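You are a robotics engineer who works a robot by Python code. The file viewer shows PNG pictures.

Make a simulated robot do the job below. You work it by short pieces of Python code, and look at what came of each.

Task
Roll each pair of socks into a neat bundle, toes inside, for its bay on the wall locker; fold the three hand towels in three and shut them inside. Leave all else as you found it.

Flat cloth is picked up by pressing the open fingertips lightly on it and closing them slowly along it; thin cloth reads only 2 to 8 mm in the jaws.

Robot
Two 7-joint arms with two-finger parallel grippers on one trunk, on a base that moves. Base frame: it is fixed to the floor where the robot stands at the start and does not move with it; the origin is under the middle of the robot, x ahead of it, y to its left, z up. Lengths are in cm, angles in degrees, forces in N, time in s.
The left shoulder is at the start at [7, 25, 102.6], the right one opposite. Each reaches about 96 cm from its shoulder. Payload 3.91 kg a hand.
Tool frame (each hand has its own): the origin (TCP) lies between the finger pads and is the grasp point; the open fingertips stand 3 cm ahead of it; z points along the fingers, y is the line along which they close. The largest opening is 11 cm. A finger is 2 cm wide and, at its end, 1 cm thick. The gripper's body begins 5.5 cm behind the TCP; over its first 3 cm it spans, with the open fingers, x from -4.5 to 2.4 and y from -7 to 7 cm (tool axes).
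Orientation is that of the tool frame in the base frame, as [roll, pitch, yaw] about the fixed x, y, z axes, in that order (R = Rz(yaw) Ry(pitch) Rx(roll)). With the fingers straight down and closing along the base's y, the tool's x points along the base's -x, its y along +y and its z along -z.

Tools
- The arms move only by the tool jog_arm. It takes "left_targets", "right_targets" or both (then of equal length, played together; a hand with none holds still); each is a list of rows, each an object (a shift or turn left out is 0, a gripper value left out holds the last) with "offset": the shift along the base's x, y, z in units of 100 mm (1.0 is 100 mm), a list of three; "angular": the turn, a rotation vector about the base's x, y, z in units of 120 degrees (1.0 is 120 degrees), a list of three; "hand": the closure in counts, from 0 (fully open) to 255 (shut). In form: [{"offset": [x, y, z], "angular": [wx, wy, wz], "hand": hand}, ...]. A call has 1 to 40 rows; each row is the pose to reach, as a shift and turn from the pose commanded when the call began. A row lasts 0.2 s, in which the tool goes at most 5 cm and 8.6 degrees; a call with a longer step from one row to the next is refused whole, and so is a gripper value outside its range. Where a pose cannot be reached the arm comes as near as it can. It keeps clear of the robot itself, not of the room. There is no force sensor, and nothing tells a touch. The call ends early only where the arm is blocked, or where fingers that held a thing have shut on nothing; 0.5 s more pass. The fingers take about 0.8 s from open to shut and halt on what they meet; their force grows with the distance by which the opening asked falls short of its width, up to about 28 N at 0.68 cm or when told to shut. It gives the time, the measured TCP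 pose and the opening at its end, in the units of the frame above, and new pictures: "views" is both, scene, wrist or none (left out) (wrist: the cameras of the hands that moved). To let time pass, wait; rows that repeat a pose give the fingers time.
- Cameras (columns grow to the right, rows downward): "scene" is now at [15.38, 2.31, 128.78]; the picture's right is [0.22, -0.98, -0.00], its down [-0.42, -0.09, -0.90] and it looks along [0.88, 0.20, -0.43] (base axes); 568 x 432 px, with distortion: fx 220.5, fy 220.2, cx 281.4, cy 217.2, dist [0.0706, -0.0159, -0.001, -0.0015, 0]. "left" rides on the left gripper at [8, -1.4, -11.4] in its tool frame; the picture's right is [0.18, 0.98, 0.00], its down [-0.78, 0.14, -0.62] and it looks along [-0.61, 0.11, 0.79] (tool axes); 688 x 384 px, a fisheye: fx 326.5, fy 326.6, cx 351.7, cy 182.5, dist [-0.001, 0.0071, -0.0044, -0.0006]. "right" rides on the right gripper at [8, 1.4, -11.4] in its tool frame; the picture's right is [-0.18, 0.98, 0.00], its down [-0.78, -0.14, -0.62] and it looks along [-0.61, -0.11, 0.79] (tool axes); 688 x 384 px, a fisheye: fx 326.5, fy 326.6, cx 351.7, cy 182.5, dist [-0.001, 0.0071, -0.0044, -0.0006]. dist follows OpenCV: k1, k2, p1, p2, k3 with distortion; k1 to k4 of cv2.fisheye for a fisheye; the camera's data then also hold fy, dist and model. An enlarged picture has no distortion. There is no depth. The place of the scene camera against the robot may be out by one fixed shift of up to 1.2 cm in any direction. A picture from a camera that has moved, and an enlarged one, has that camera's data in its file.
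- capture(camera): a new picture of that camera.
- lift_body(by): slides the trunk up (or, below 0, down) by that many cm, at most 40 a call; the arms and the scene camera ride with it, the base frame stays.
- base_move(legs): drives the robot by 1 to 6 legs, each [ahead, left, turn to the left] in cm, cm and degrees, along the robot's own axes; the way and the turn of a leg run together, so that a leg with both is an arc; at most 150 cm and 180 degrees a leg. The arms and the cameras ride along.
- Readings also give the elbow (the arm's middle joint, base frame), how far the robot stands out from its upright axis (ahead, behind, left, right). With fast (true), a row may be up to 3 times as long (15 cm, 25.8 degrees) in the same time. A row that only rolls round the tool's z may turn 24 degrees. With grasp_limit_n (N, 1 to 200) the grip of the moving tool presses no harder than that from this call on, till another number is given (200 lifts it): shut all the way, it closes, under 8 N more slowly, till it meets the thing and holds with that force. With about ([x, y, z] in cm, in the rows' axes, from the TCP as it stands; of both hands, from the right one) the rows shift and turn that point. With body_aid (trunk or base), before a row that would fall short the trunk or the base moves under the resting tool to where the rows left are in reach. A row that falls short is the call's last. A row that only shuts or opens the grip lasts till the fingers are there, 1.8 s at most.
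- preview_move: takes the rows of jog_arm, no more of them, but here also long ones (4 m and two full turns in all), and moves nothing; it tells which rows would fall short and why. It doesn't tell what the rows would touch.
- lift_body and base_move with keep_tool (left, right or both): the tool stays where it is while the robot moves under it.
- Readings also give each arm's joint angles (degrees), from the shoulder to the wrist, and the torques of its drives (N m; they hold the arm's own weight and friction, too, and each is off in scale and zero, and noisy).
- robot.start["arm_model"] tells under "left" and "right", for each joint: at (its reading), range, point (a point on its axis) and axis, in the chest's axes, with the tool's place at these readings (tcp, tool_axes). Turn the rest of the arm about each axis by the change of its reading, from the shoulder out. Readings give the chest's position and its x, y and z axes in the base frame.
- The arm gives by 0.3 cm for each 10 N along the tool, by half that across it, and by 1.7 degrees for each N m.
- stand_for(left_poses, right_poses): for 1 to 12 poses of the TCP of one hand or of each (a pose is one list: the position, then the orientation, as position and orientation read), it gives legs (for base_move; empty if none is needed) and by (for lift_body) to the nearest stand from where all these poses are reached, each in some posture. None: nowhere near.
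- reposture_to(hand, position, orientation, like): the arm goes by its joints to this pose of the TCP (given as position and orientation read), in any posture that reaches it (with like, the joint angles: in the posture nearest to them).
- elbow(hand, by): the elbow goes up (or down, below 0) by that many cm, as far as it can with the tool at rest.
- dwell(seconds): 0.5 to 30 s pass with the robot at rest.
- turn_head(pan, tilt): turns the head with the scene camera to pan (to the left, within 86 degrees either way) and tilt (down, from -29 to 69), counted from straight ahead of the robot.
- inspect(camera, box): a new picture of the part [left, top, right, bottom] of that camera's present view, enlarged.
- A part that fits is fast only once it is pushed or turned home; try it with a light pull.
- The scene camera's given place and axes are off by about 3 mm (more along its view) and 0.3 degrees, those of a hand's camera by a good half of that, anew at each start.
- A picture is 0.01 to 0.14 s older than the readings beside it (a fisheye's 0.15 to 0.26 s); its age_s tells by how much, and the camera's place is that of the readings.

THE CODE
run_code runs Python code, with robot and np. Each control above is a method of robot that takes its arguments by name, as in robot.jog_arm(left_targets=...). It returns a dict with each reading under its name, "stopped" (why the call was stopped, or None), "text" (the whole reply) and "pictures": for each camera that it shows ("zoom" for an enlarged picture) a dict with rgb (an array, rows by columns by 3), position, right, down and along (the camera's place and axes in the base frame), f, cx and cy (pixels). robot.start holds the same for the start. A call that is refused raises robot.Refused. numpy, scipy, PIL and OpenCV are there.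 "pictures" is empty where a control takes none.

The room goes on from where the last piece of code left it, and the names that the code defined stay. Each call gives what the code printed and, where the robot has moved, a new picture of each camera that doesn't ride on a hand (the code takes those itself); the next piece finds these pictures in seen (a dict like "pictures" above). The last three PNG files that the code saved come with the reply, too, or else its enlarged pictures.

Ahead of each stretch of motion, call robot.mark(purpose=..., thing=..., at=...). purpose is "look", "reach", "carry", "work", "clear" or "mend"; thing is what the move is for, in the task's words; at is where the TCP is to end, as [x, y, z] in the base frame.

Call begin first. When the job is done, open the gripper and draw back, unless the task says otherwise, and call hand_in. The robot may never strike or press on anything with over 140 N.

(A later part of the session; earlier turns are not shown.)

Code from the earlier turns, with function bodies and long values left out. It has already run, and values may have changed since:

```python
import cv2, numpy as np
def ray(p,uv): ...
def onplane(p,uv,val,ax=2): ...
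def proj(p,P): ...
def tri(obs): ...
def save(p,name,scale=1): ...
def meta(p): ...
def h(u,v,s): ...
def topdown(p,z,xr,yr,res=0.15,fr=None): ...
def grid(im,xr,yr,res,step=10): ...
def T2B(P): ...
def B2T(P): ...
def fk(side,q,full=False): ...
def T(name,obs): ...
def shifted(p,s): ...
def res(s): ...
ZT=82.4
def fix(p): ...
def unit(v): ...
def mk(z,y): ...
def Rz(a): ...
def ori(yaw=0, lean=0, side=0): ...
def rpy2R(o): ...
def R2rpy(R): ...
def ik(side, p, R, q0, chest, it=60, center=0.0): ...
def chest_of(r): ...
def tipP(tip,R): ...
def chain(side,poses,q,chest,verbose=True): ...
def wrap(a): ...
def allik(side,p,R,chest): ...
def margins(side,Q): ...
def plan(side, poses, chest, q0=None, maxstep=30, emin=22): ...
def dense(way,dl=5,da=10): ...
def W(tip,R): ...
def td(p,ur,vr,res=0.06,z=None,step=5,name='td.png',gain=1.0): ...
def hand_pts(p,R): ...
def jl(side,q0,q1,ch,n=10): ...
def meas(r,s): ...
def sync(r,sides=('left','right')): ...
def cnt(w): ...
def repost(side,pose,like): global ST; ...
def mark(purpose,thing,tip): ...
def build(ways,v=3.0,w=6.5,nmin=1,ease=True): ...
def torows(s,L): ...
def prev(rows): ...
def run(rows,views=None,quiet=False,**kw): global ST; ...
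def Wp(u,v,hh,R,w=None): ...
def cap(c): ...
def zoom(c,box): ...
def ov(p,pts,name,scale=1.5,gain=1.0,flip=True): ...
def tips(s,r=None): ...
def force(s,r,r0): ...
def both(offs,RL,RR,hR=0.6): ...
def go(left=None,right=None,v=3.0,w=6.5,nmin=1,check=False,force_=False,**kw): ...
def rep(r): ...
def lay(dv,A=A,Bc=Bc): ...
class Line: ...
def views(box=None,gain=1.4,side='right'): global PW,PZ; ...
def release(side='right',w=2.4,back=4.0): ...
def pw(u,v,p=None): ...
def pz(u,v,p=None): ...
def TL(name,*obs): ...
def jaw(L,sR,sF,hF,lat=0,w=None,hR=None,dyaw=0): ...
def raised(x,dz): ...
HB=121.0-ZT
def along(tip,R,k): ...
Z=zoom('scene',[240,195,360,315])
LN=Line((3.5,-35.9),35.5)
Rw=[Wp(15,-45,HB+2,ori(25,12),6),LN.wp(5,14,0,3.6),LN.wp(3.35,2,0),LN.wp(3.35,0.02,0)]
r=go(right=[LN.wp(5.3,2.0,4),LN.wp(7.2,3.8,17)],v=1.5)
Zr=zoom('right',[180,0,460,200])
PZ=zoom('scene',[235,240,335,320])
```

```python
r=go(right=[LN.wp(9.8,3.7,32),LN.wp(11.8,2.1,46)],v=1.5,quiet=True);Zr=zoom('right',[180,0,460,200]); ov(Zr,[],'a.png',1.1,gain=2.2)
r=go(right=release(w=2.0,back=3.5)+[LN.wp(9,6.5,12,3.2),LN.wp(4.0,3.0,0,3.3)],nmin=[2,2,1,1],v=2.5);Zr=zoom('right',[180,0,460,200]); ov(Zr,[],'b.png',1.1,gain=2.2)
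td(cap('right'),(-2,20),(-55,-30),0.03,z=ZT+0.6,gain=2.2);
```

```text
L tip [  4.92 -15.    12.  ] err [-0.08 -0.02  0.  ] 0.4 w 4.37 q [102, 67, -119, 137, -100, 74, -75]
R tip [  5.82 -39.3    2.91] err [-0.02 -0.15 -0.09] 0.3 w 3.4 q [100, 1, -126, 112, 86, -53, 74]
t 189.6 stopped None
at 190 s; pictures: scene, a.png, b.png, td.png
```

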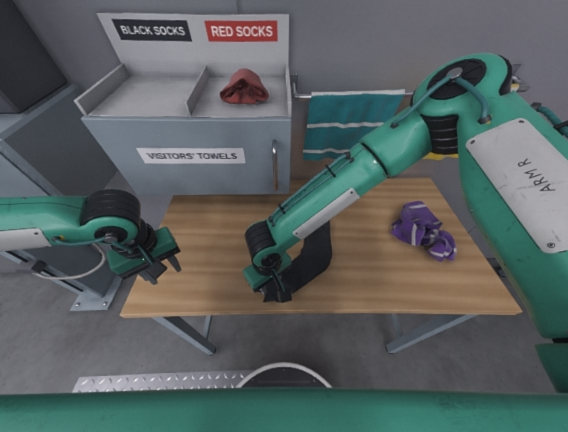

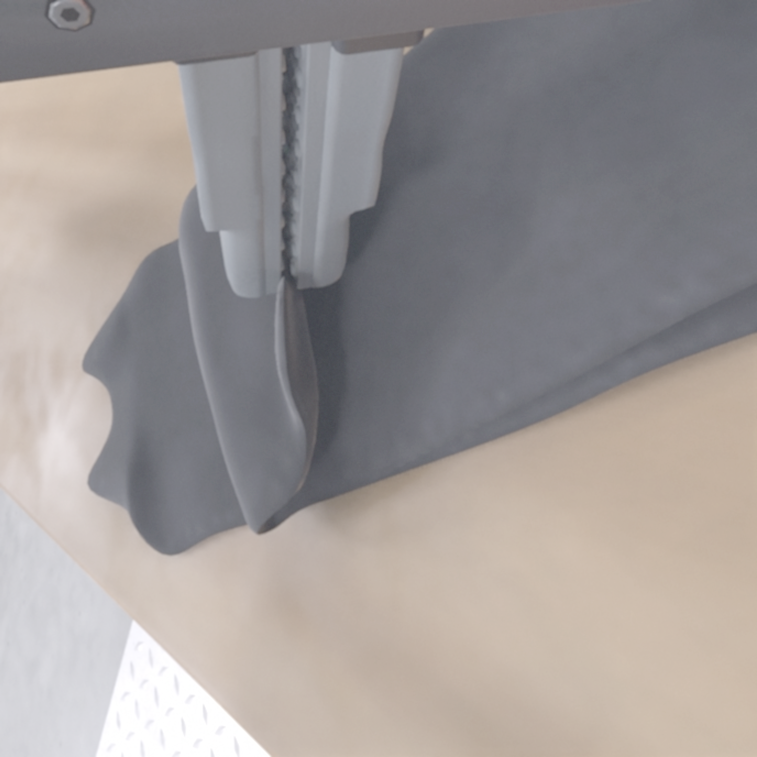

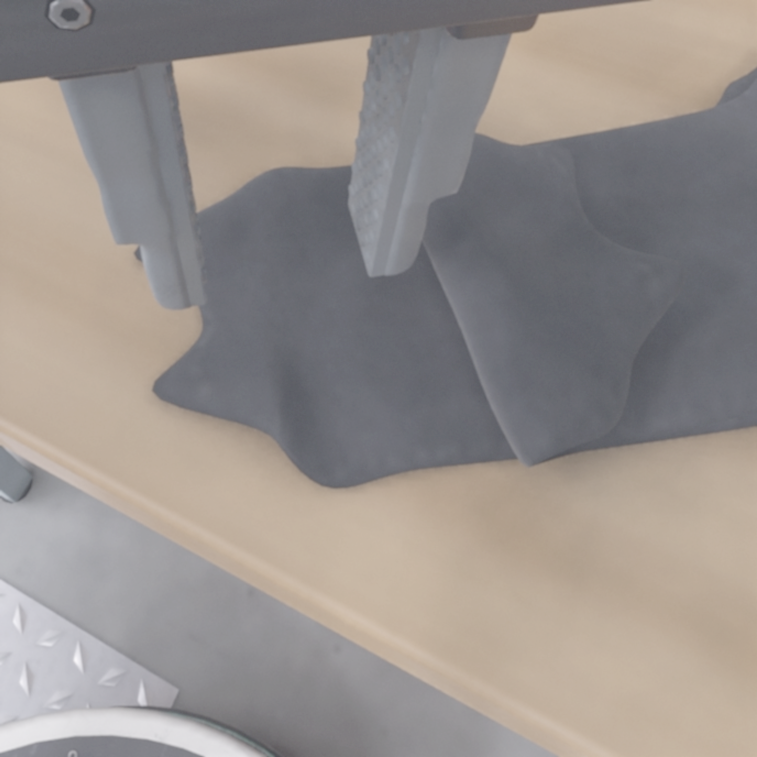

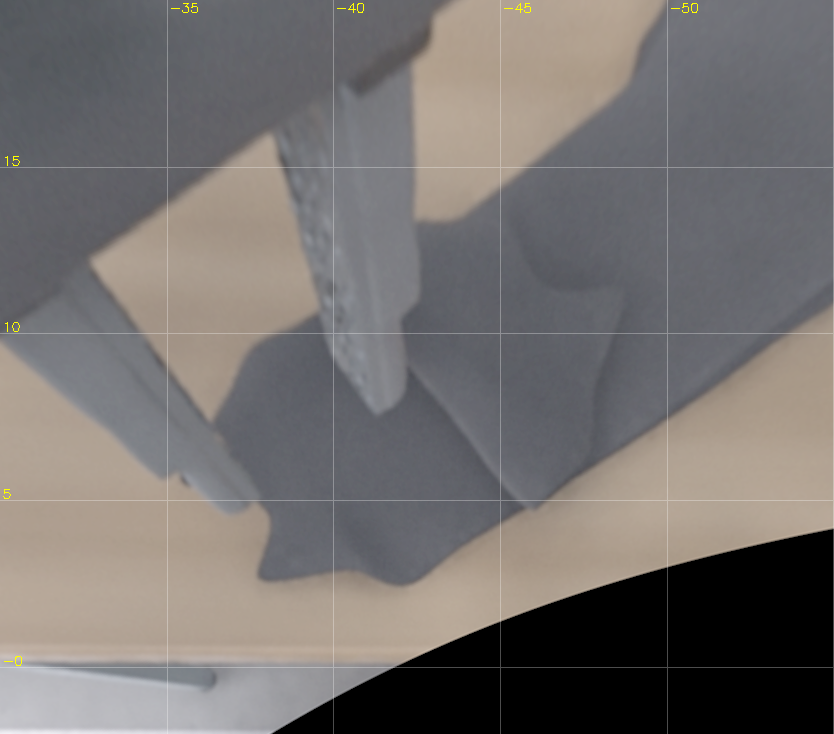

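```python
r=go(right=[LN.wp(4.3,1.0,0),LN.wp(4.3,-0.15,0)],v=[2,0.8],quiet=True);Zr=zoom('right',[180,0,460,200]); ov(Zr,[],'a.png',1.1,gain=2.2)
r=go(right=[LN.wp(5.3,-0.13,0,0)],nmin=6);Zr=zoom('right',[180,0,460,200]); ov(Zr,[],'b.png',1.1,gain=2.2)
```

```text
L tip [  4.88 -14.9   11.99] err [-0.12  0.09 -0.01] 0.3 w 4.37 q [102, 68, -119, 137, -100, 74, -76]
R tip [  6.51 -40.07   0.05] err [-0.07  0.13  0.18] 0.4 w 0.45 q [97, 2, -129, 110, 83, -52, 73]
t 192.2 stopped None
at 192 s; pictures: scene, a.png, b.png
```

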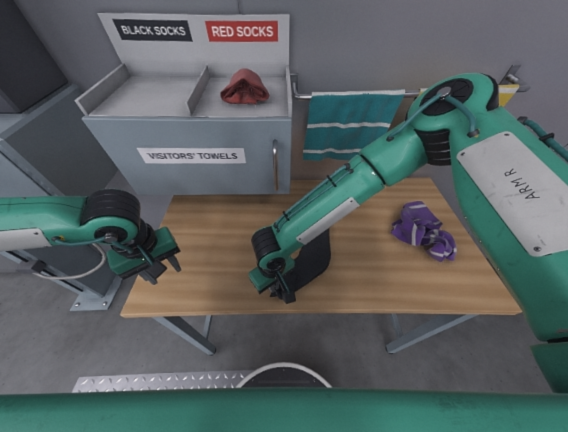

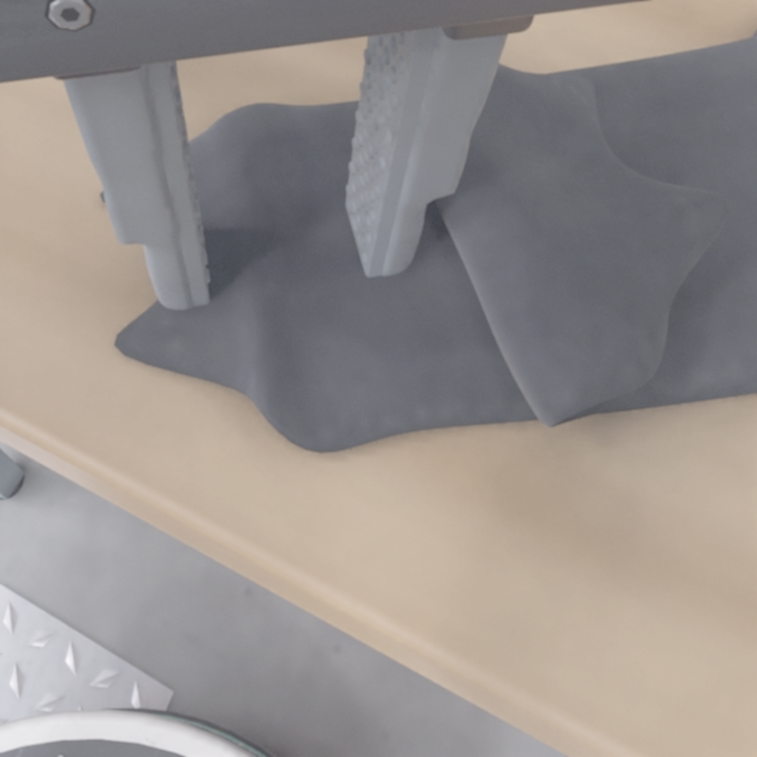

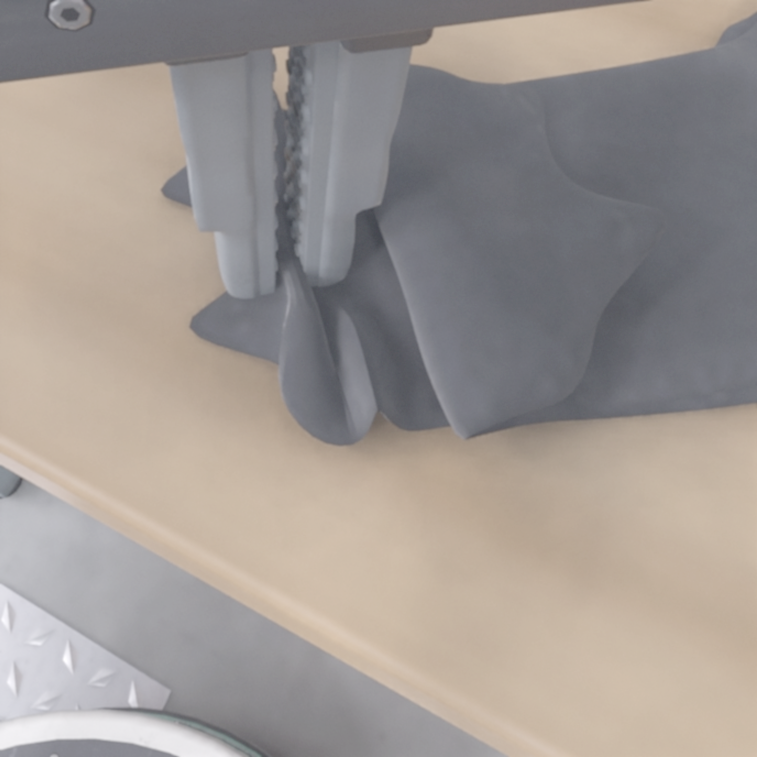

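```python
r=go(right=[LN.wp(6.0,2.2,6),LN.wp(8.0,3.8,20),LN.wp(10.8,3.8,36),LN.wp(13.0,2.4,48)],v=1.5,quiet=True);Zr=zoom('right',[180,0,460,200]); ov(Zr,[],'a.png',1.1,gain=2.2)
r=go(right=release(w=2.4,back=3.5)+[LN.wp(12,7,5,5)],nmin=[2,2,1],v=2.5);PW=zoom('right',[180,0,460,200]); ov(PW,[],'b.png',1.5,gain=2.2)
PZ=zoom('scene',[245,240,335,310]);ov(PZ,[],'z.png',1.5,gain=2.2,flip=False);
```

```text
L tip [  4.88 -14.9   11.99] err [-0.12  0.09 -0.01] 0.3 w 4.37 q [102, 68, -119, 137, -100, 74, -76]
R tip [ 10.42 -45.58   7.02] err [-0.06  0.08  0.02] 0.2 w 5.0 q [103, 16, -124, 115, 92, -53, 57]
t 198.2 stopped None
at 198 s; pictures: scene, a.png, b.png, z.png
```

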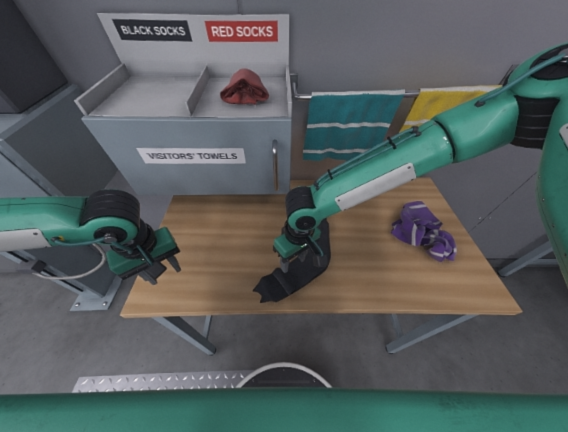

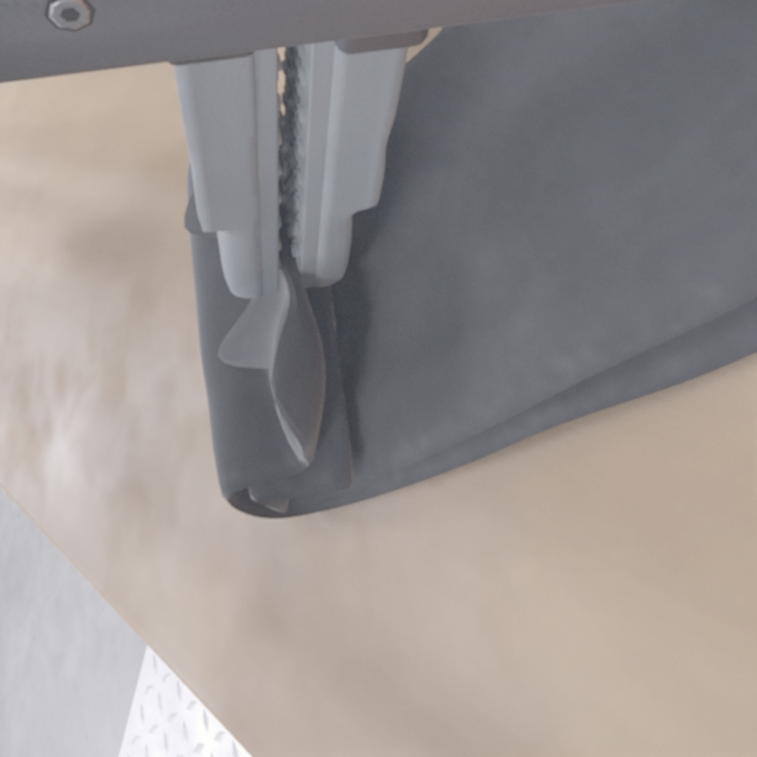

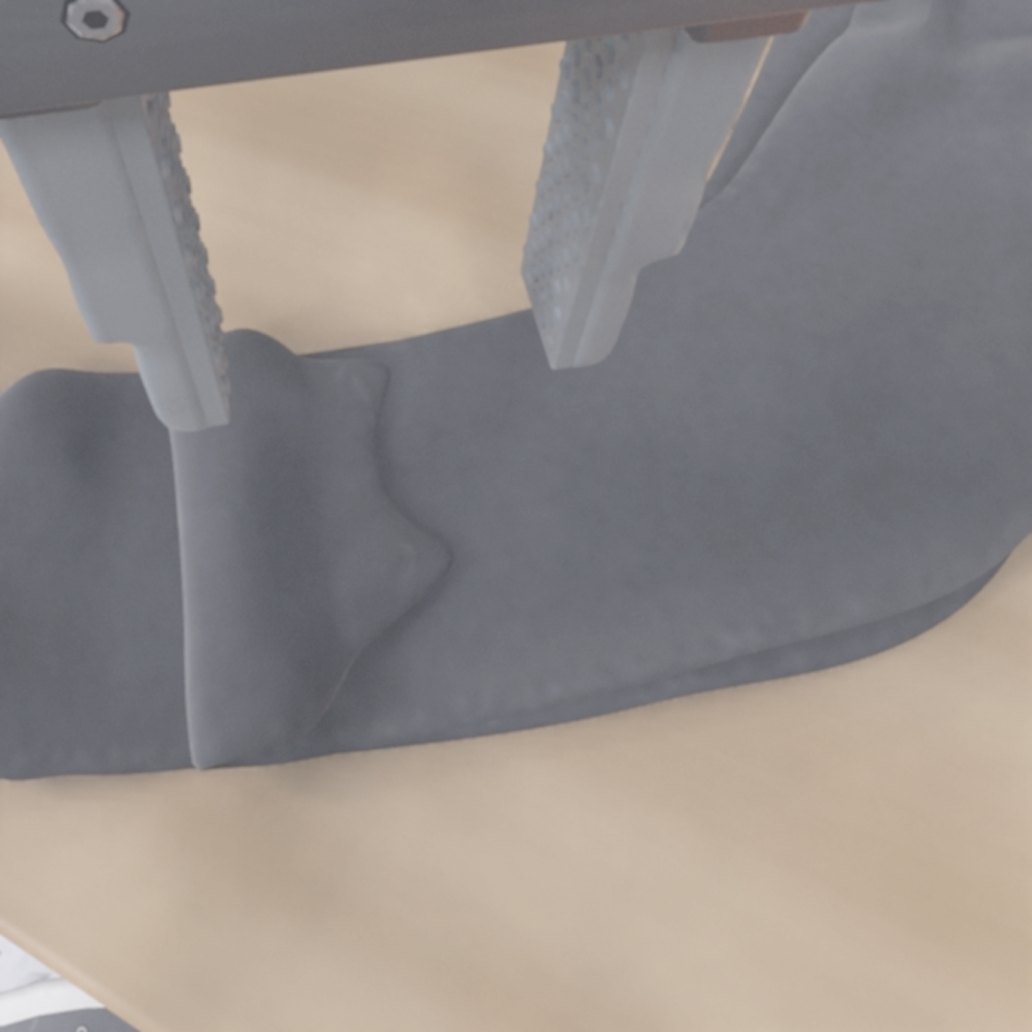

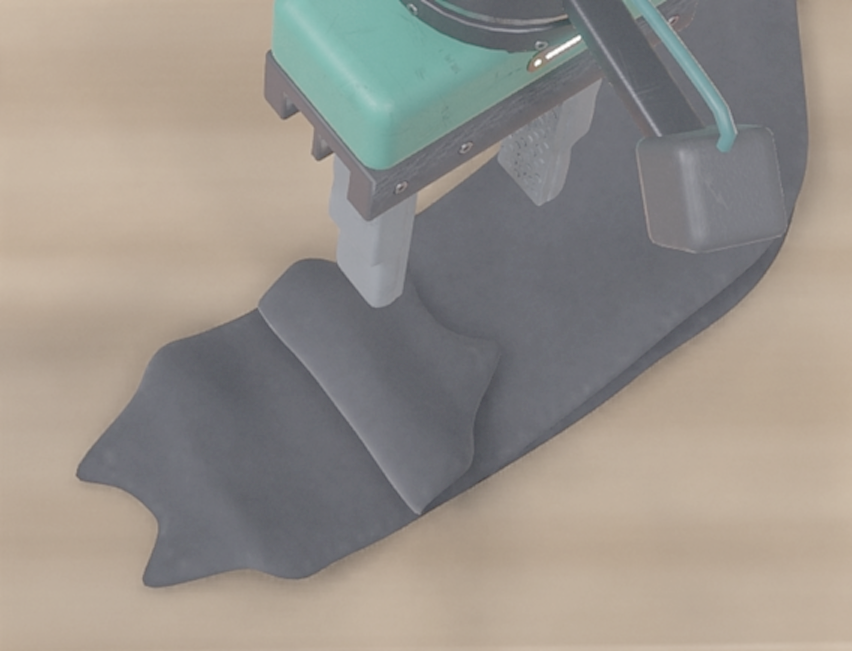

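```python
for nm,uv in {'hornF':(77,473),'hornN':(146,586),'notch':(158,527),'foldN':(420,513),'foldF':(259,305),'utipN':(501,346),'unotch':(428,318)}.items():
    p,q=pz(*uv);X=B2T(onplane(p,[q],ZT+(0.3 if nm[0] in'hn' else 0.8))[0]);print(nm,X,LN.loc(X))
```

```text
hornF [  5.37 -33.99  82.7 ] [-0.5  2.6  0.3]
hornN [  1.92 -36.32  82.7 ] [-0.6 -1.5  0.3]
notch [  3.68 -36.58  82.7 ] [ 0.7 -0.3  0.3]
foldN [  3.84 -44.53  83.2 ] [ 7.2 -4.7  0.8]
foldF [ 10.66 -39.53  83.2 ] [7.1 3.7 0.8]
utipN [  9.18 -47.27  83.2 ] [12.5 -2.   0.8]
unotch [ 10.16 -44.97  83.2 ] [11.3  0.2  0.8]
at 198 s; pictures: none, as the robot has not moved
```

```python
mark('mend','black socks (fold the lower toe again)',LN.wp(15.5,2.2,50)[0])
r=go(right=[LN.wp(3.0,2.0,0,3.2),LN.wp(3.0,-0.15,0)],v=[2.5,0.9],quiet=True)
r=go(right=[LN.wp(3.9,-0.13,0,0)],nmin=6,quiet=True);print(r['right_width']);Zr=zoom('right',[180,0,460,200]); ov(Zr,[],'a.png',1.1,gain=2.2)
assert r['right_width']>0.25
r=go(right=[LN.wp(4.7,2.6,5),LN.wp(8.0,5.2,18),LN.wp(12.5,4.8,36),LN.wp(15.4,2.3,50)],v=1.6);Zr=zoom('right',[180,0,460,200]); ov(Zr,[],'b.png',1.1,gain=2.2)
PZ=zoom('scene',[245,240,335,310]);ov(PZ,[],'z.png',1.5,gain=2.2,flip=False);
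```

```text
0.29
L tip [  4.91 -14.93  12.  ] err [-0.09  0.06  0.  ] 0.3 w 4.37 q [102, 68, -119, 137, -100, 74, -76]
R tip [ 12.4  -48.38   2.25] err [-0.06  0.04 -0.06] 0.5 w 0.29 q [74, 38, -105, 96, 129, -54, -1]
t 204.3 stopped None
at 205 s; pictures: scene, a.png, b.png, z.png
```

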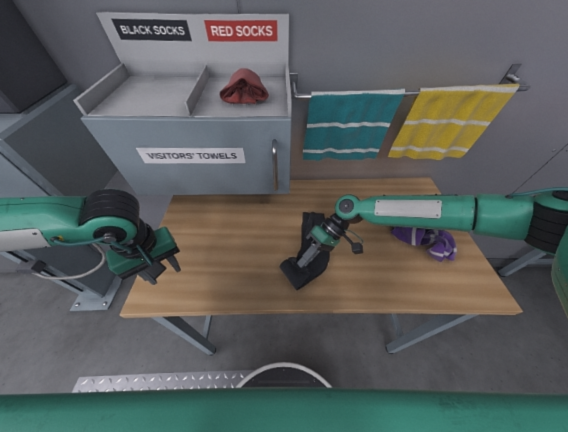

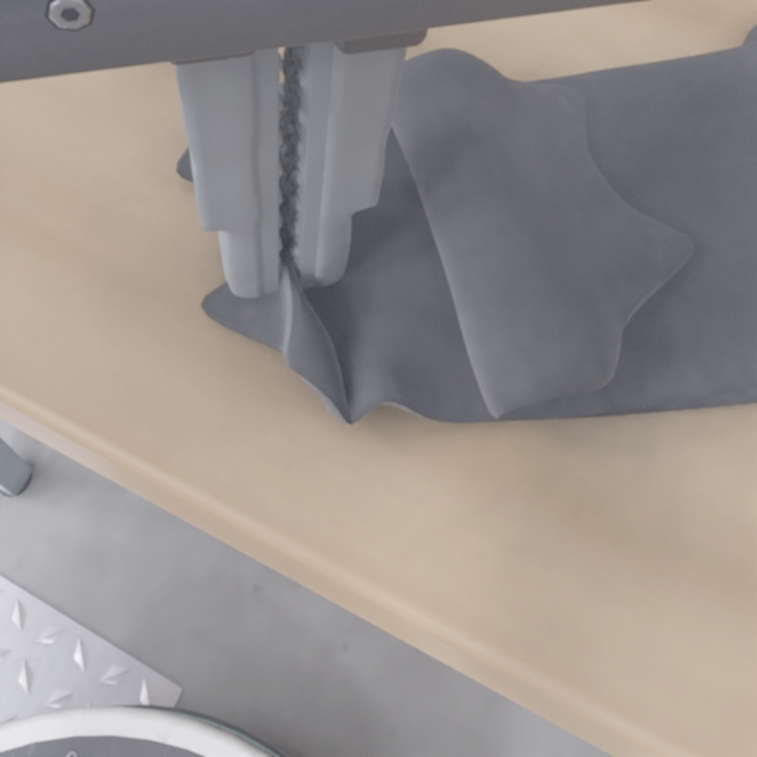

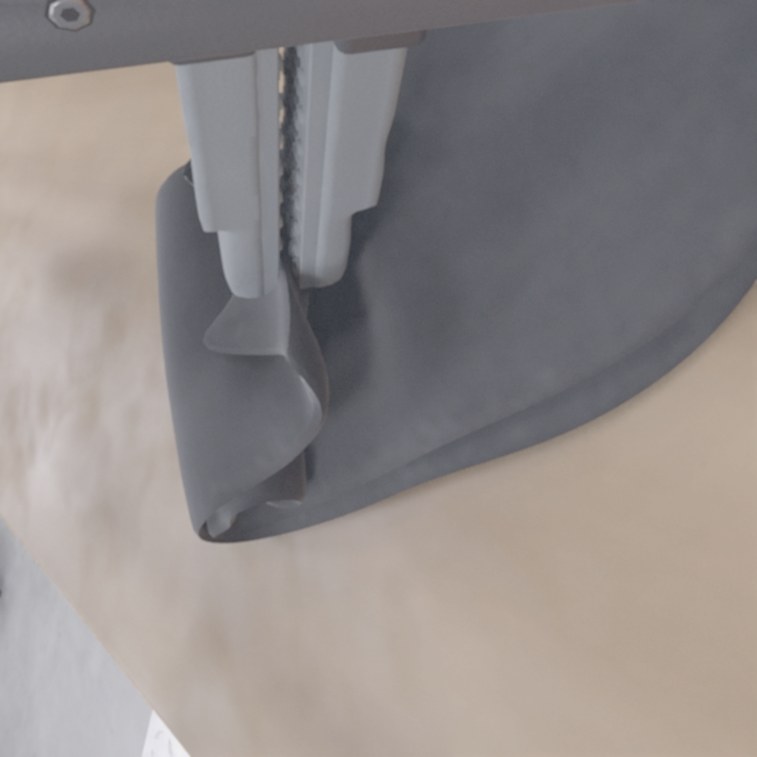

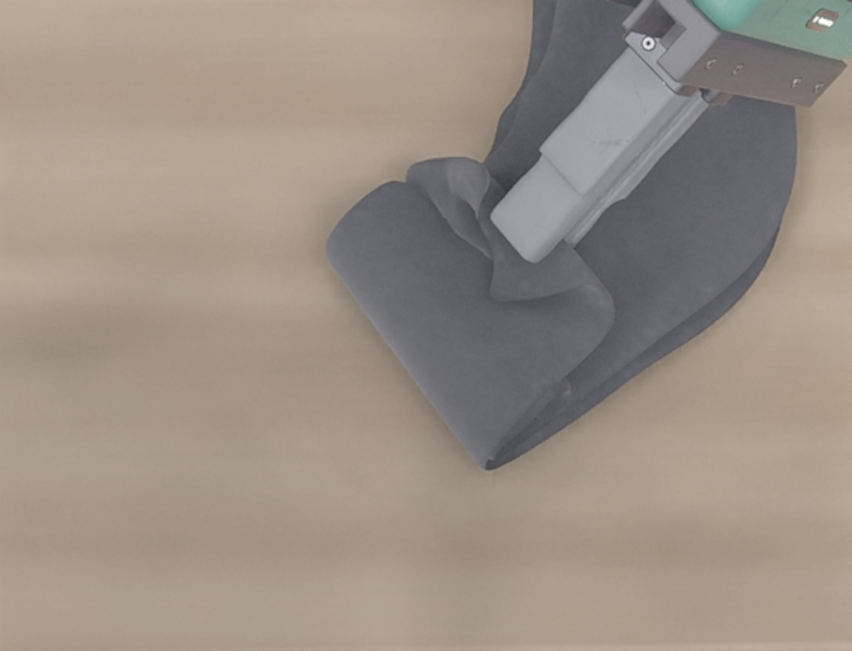

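```python
def release2(L,w=2.2,fwd=3.5,up=0.7):
    x=release(w=w)[0];return [x,(x[0]+np.r_[L.d*fwd,up],x[1],w)]
r=go(right=release2(LN)+[LN.wp(17,6.5,28,4),LN.wp(13,7,0,5)],nmin=[2,3,1,1],v=2.5);PW=zoom('right',[200,0,480,200]); ov(PW,[],'b.png',1.5,gain=2.2)
PZ=zoom('scene',[245,240,335,310]);ov(PZ,[],'z.png',1.5,gain=2.2,flip=False);
```

```text
L tip [  4.92 -14.98  12.  ] err [-0.08  0.    0.  ] 0.4 w 4.37 q [102, 68, -119, 137, -100, 74, -76]
R tip [ 10.99 -46.5    7.02] err [-0.07 -0.01  0.02] 0.3 w 5.06 q [103, 16, -124, 115, 89, -58, 60]
t 207.8 stopped None
at 208 s; pictures: scene, b.png, z.png
```

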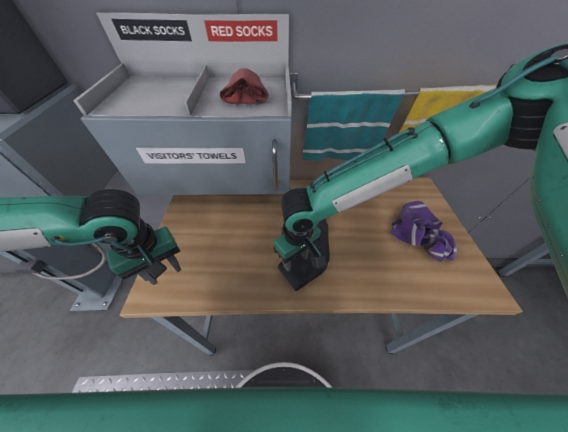

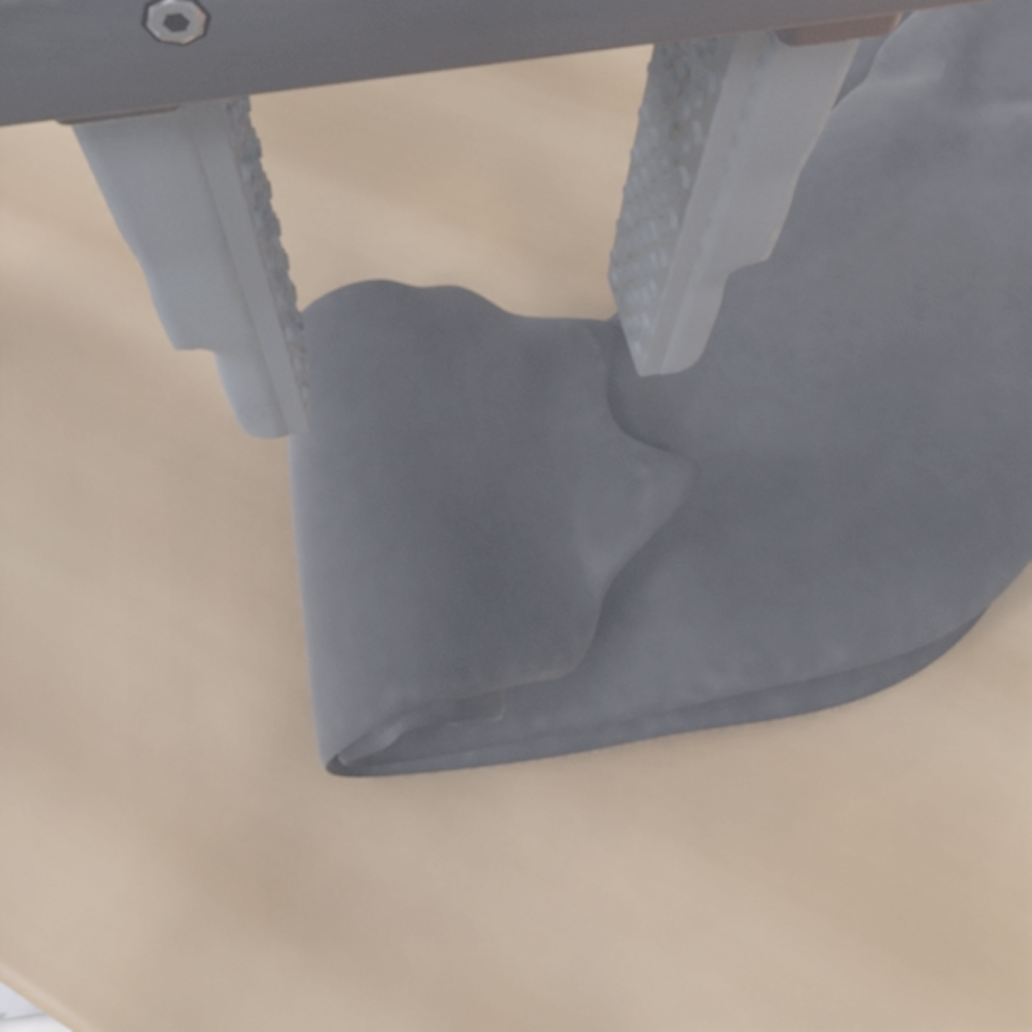

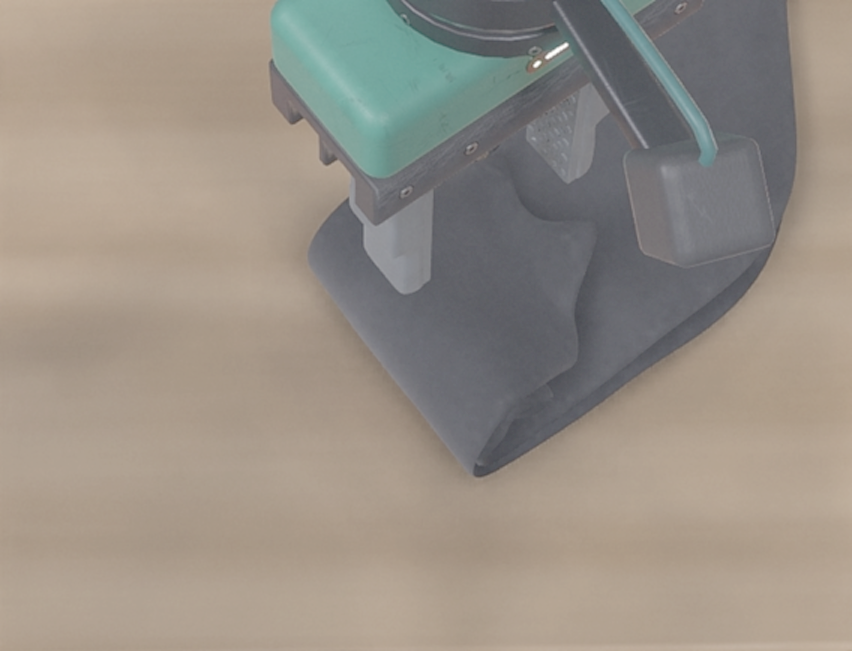

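```python
TL('rear near',pw(328,769),pz(477,476));TL('horn',pw(697,467),pz(597,226));TL('shoulder',pw(572,675),pz(575,362));TL('up',pw(502,718),pz(553,398))
p,q=pz(309,255);print(LN.loc(B2T(onplane(p,[q],ZT+0.8)[0])))
H0=-0.03
j0=jaw(LN,7.7,12.9,2.4)
mark('work','black socks (roll)',LN.wp(19,2.6,50)[0])
r=go(right=[raised(j0,2.2),j0],v=[2.5,1.0],quiet=True);Zr=zoom('right',[180,0,460,200]); ov(Zr,[],'a.png',1.1,gain=2.2)
r=go(right=[jaw(LN,9.3,12.9,1.8),jaw(LN,10.8,12.8,1.5)],nmin=3);Zr=zoom('right',[180,0,460,200]); ov(Zr,[],'b.png',1.1,gain=2.2)
```

```text
rear near [  5.6 -46.4  81.7] loc [ 9.7 -4.4 -0.7] [0.07, 0.07]
horn [ 15.6 -51.2  79.4] loc [19.4  1.  -3. ] [0.23, 0.23]
shoulder [  9.4 -49.9  81.3] loc [14.8 -3.4 -1.1] [0.1, 0.1]
up [  7.8 -49.   82.1] loc [13.2 -4.1 -0.3] [0.06, 0.06]
[9.5 4.2 0.8]
L tip [  4.91 -14.92  11.95] err [-0.09  0.07 -0.05] 0.3 w 4.37 q [102, 68, -119, 137, -100, 74, -76]
R tip [ 10.38 -45.48   0.93] err [ 0.02  0.03 -0.04] 0.2 w 2.16 q [97, -6, -131, 108, 78, -76, 80]
t 211.7 stopped None
at 212 s; pictures: scene, a.png, b.png
```

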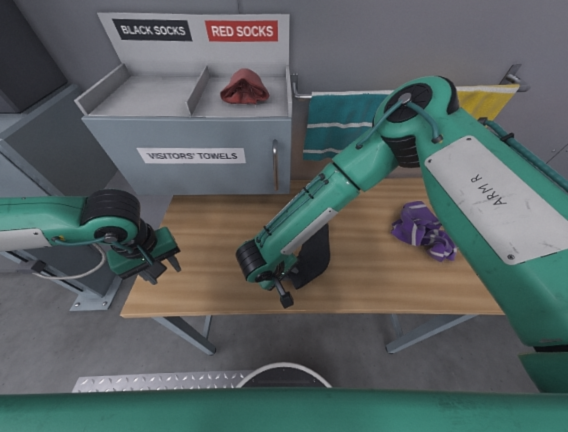

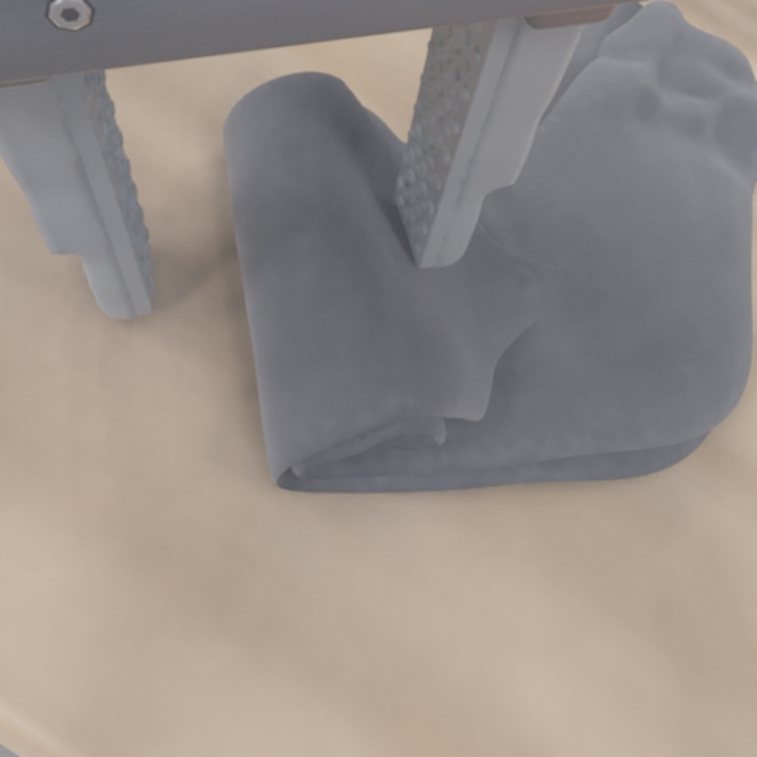

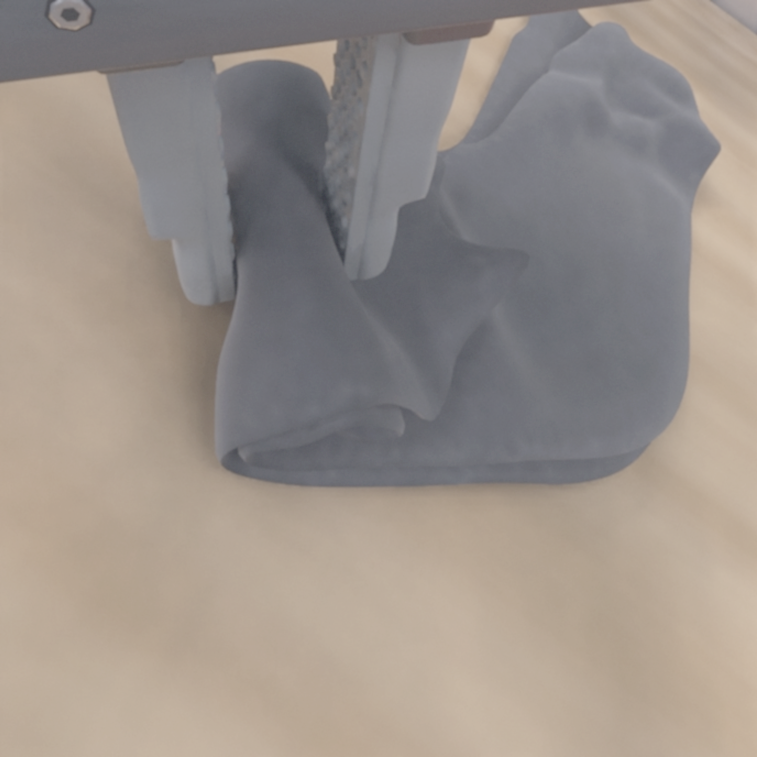

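```python
r=go(right=[LN.wp(11.9,0.68,-31,0)],nmin=3,grasp_limit_n=20,quiet=True);print(r['right_width']);Zr=zoom('right',[180,0,460,200]); ov(Zr,[],'a.png',1.1,gain=2.2)
assert r['right_width']>0.4
r=go(right=[LN.wp(12.6,3.0,-16),LN.wp(15.0,5.6,6),LN.wp(17.3,6.2,24)],v=1.5);Zr=zoom('right',[180,0,460,200]); ov(Zr,[],'b.png',1.1,gain=2.2)
PZ=zoom('scene',[255,230,345,300]);ov(PZ,[],'z.png',1.5,gain=2.2,flip=False);
```

```text
0.88
L tip [  4.89 -14.87  11.94] err [-0.1   0.11 -0.06] 0.3 w 4.37 q [102, 68, -118, 137, -100, 75, -76]
R tip [ 13.59 -50.02   6.12] err [ 0.03 -0.04 -0.08] 0.3 w 0.86 q [90, 35, -113, 108, 105, -55, 28]
t 215.9 stopped None
at 216 s; pictures: scene, a.png, b.png, z.png
```

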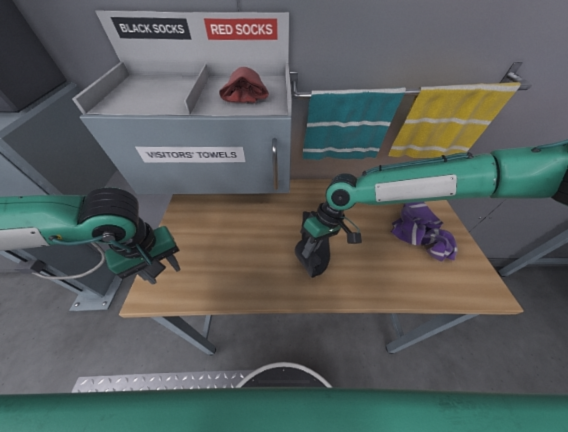

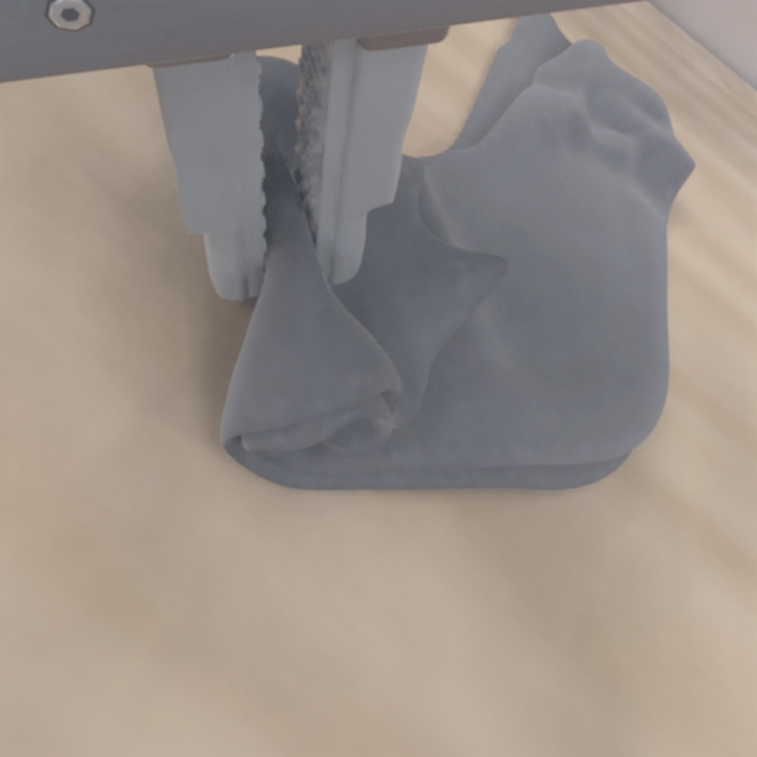

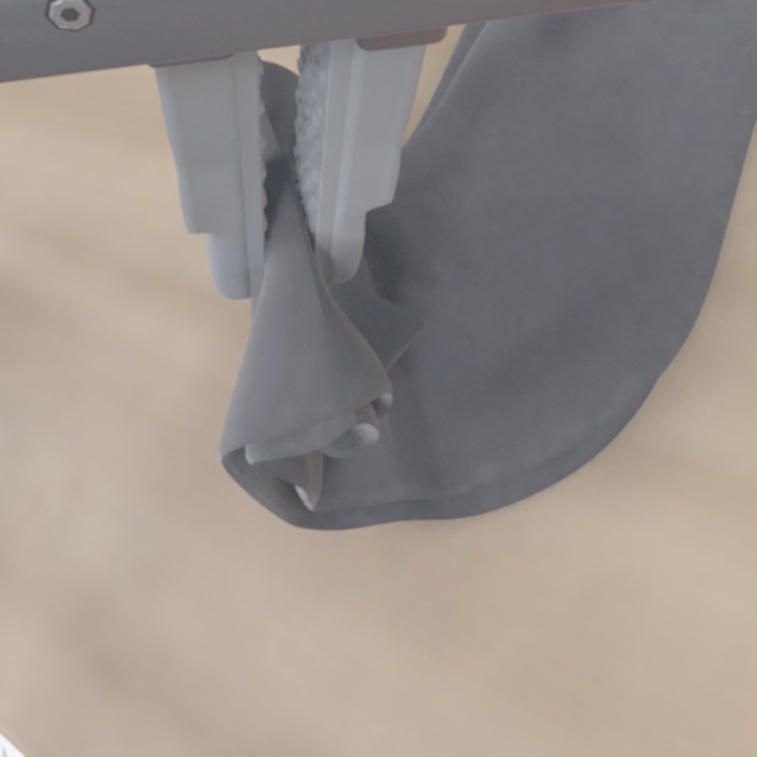

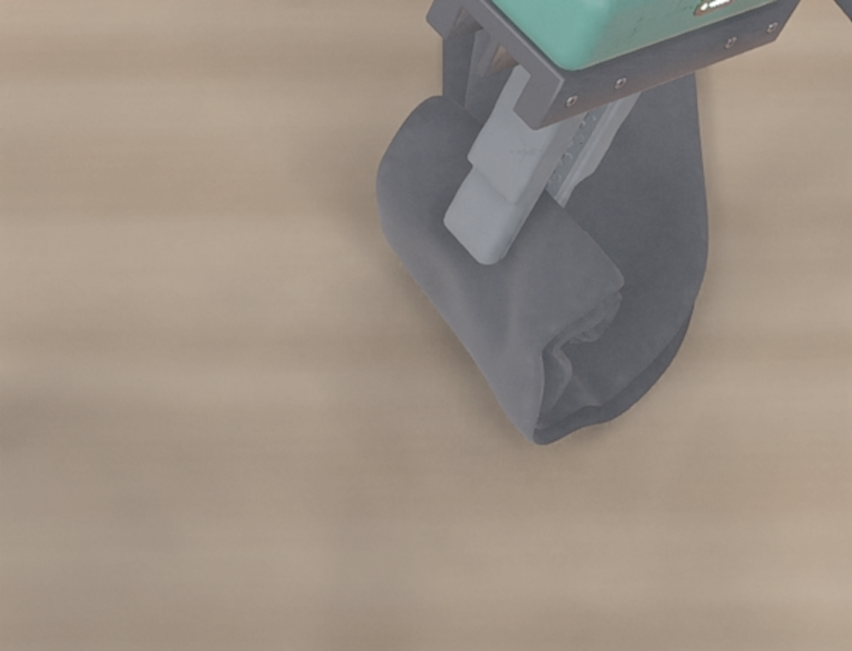

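```python
r=go(right=[LN.wp(19.0,5.4,44,None,0,3),LN.wp(19.4,2.6,52,None,0.1,6)],v=1.3,quiet=True);Zr=zoom('right',[180,0,460,200]); ov(Zr,[],'a.png',1.1,gain=2.2)
PZ=zoom('scene',[255,230,345,300]);ov(PZ,[],'z.png',1.5,gain=2.2,flip=False);
```

```text
at 221 s; pictures: scene, a.png, z.png
```

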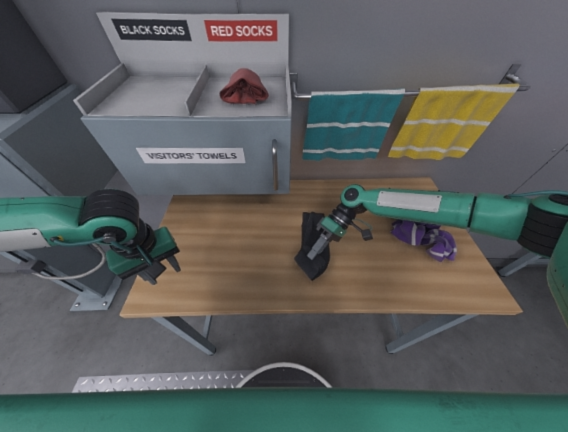

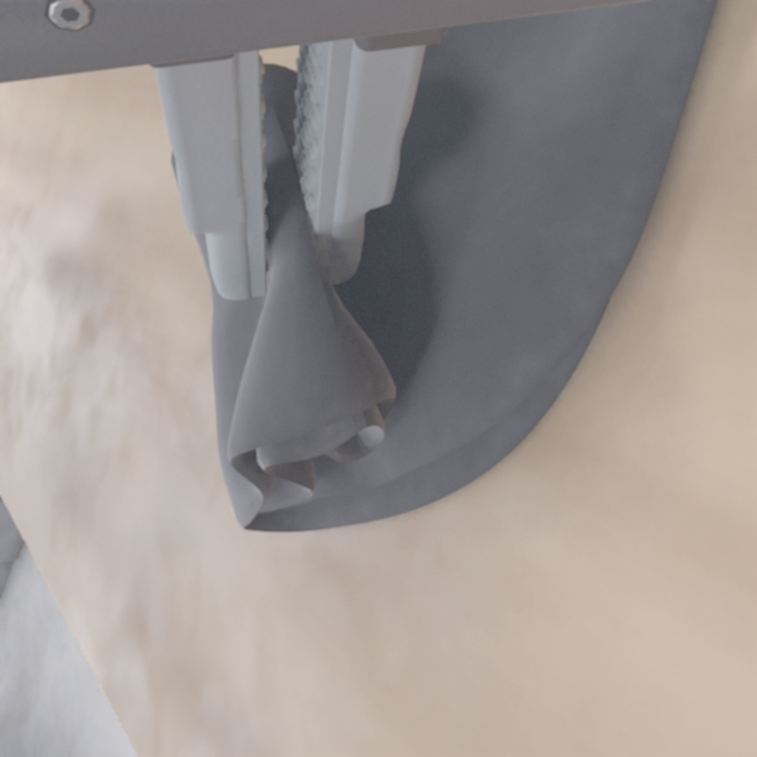

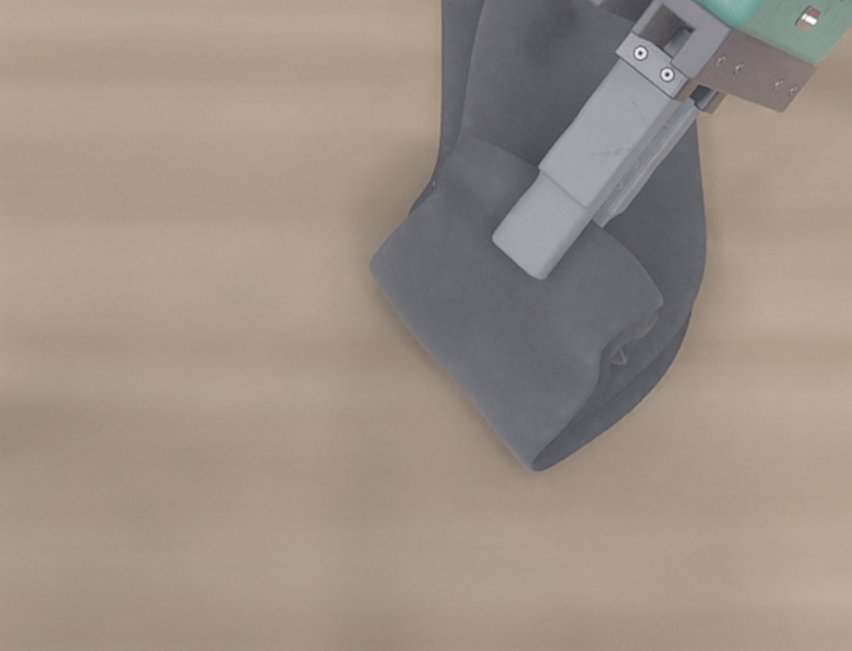

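```python
LD=Line(LN.P,41)
r=go(right=release2(LD,2.6,4.0,1.0)+[LN.wp(22.5,7.5,28,4.5,0.4,8),LN.wp(18,8,0,6,0,8)],nmin=[2,3,1,1],v=2.5,grasp_limit_n=200);PW=zoom('right',[200,0,480,200]); ov(PW,[],'b.png',1.5,gain=2.2)
PZ=zoom('scene',[270,225,360,295]);ov(PZ,[],'z.png',1.5,gain=2.2,flip=False);td(PW,(4,32),(-66,-40),0.035,z=ZT+1.0,gain=2.2);
```

```text
L tip [  4.9  -14.91  11.95] err [-0.1   0.08 -0.05] 0.3 w 4.37 q [102, 68, -119, 137, -100, 74, -76]
R tip [ 13.98 -50.64   7.98] err [ 0.01 -0.1  -0.02] 0.5 w 5.96 q [99, 25, -118, 114, 87, -65, 44]
t 224.3 stopped None
at 224 s; pictures: scene, b.png, z.png, td.png
```

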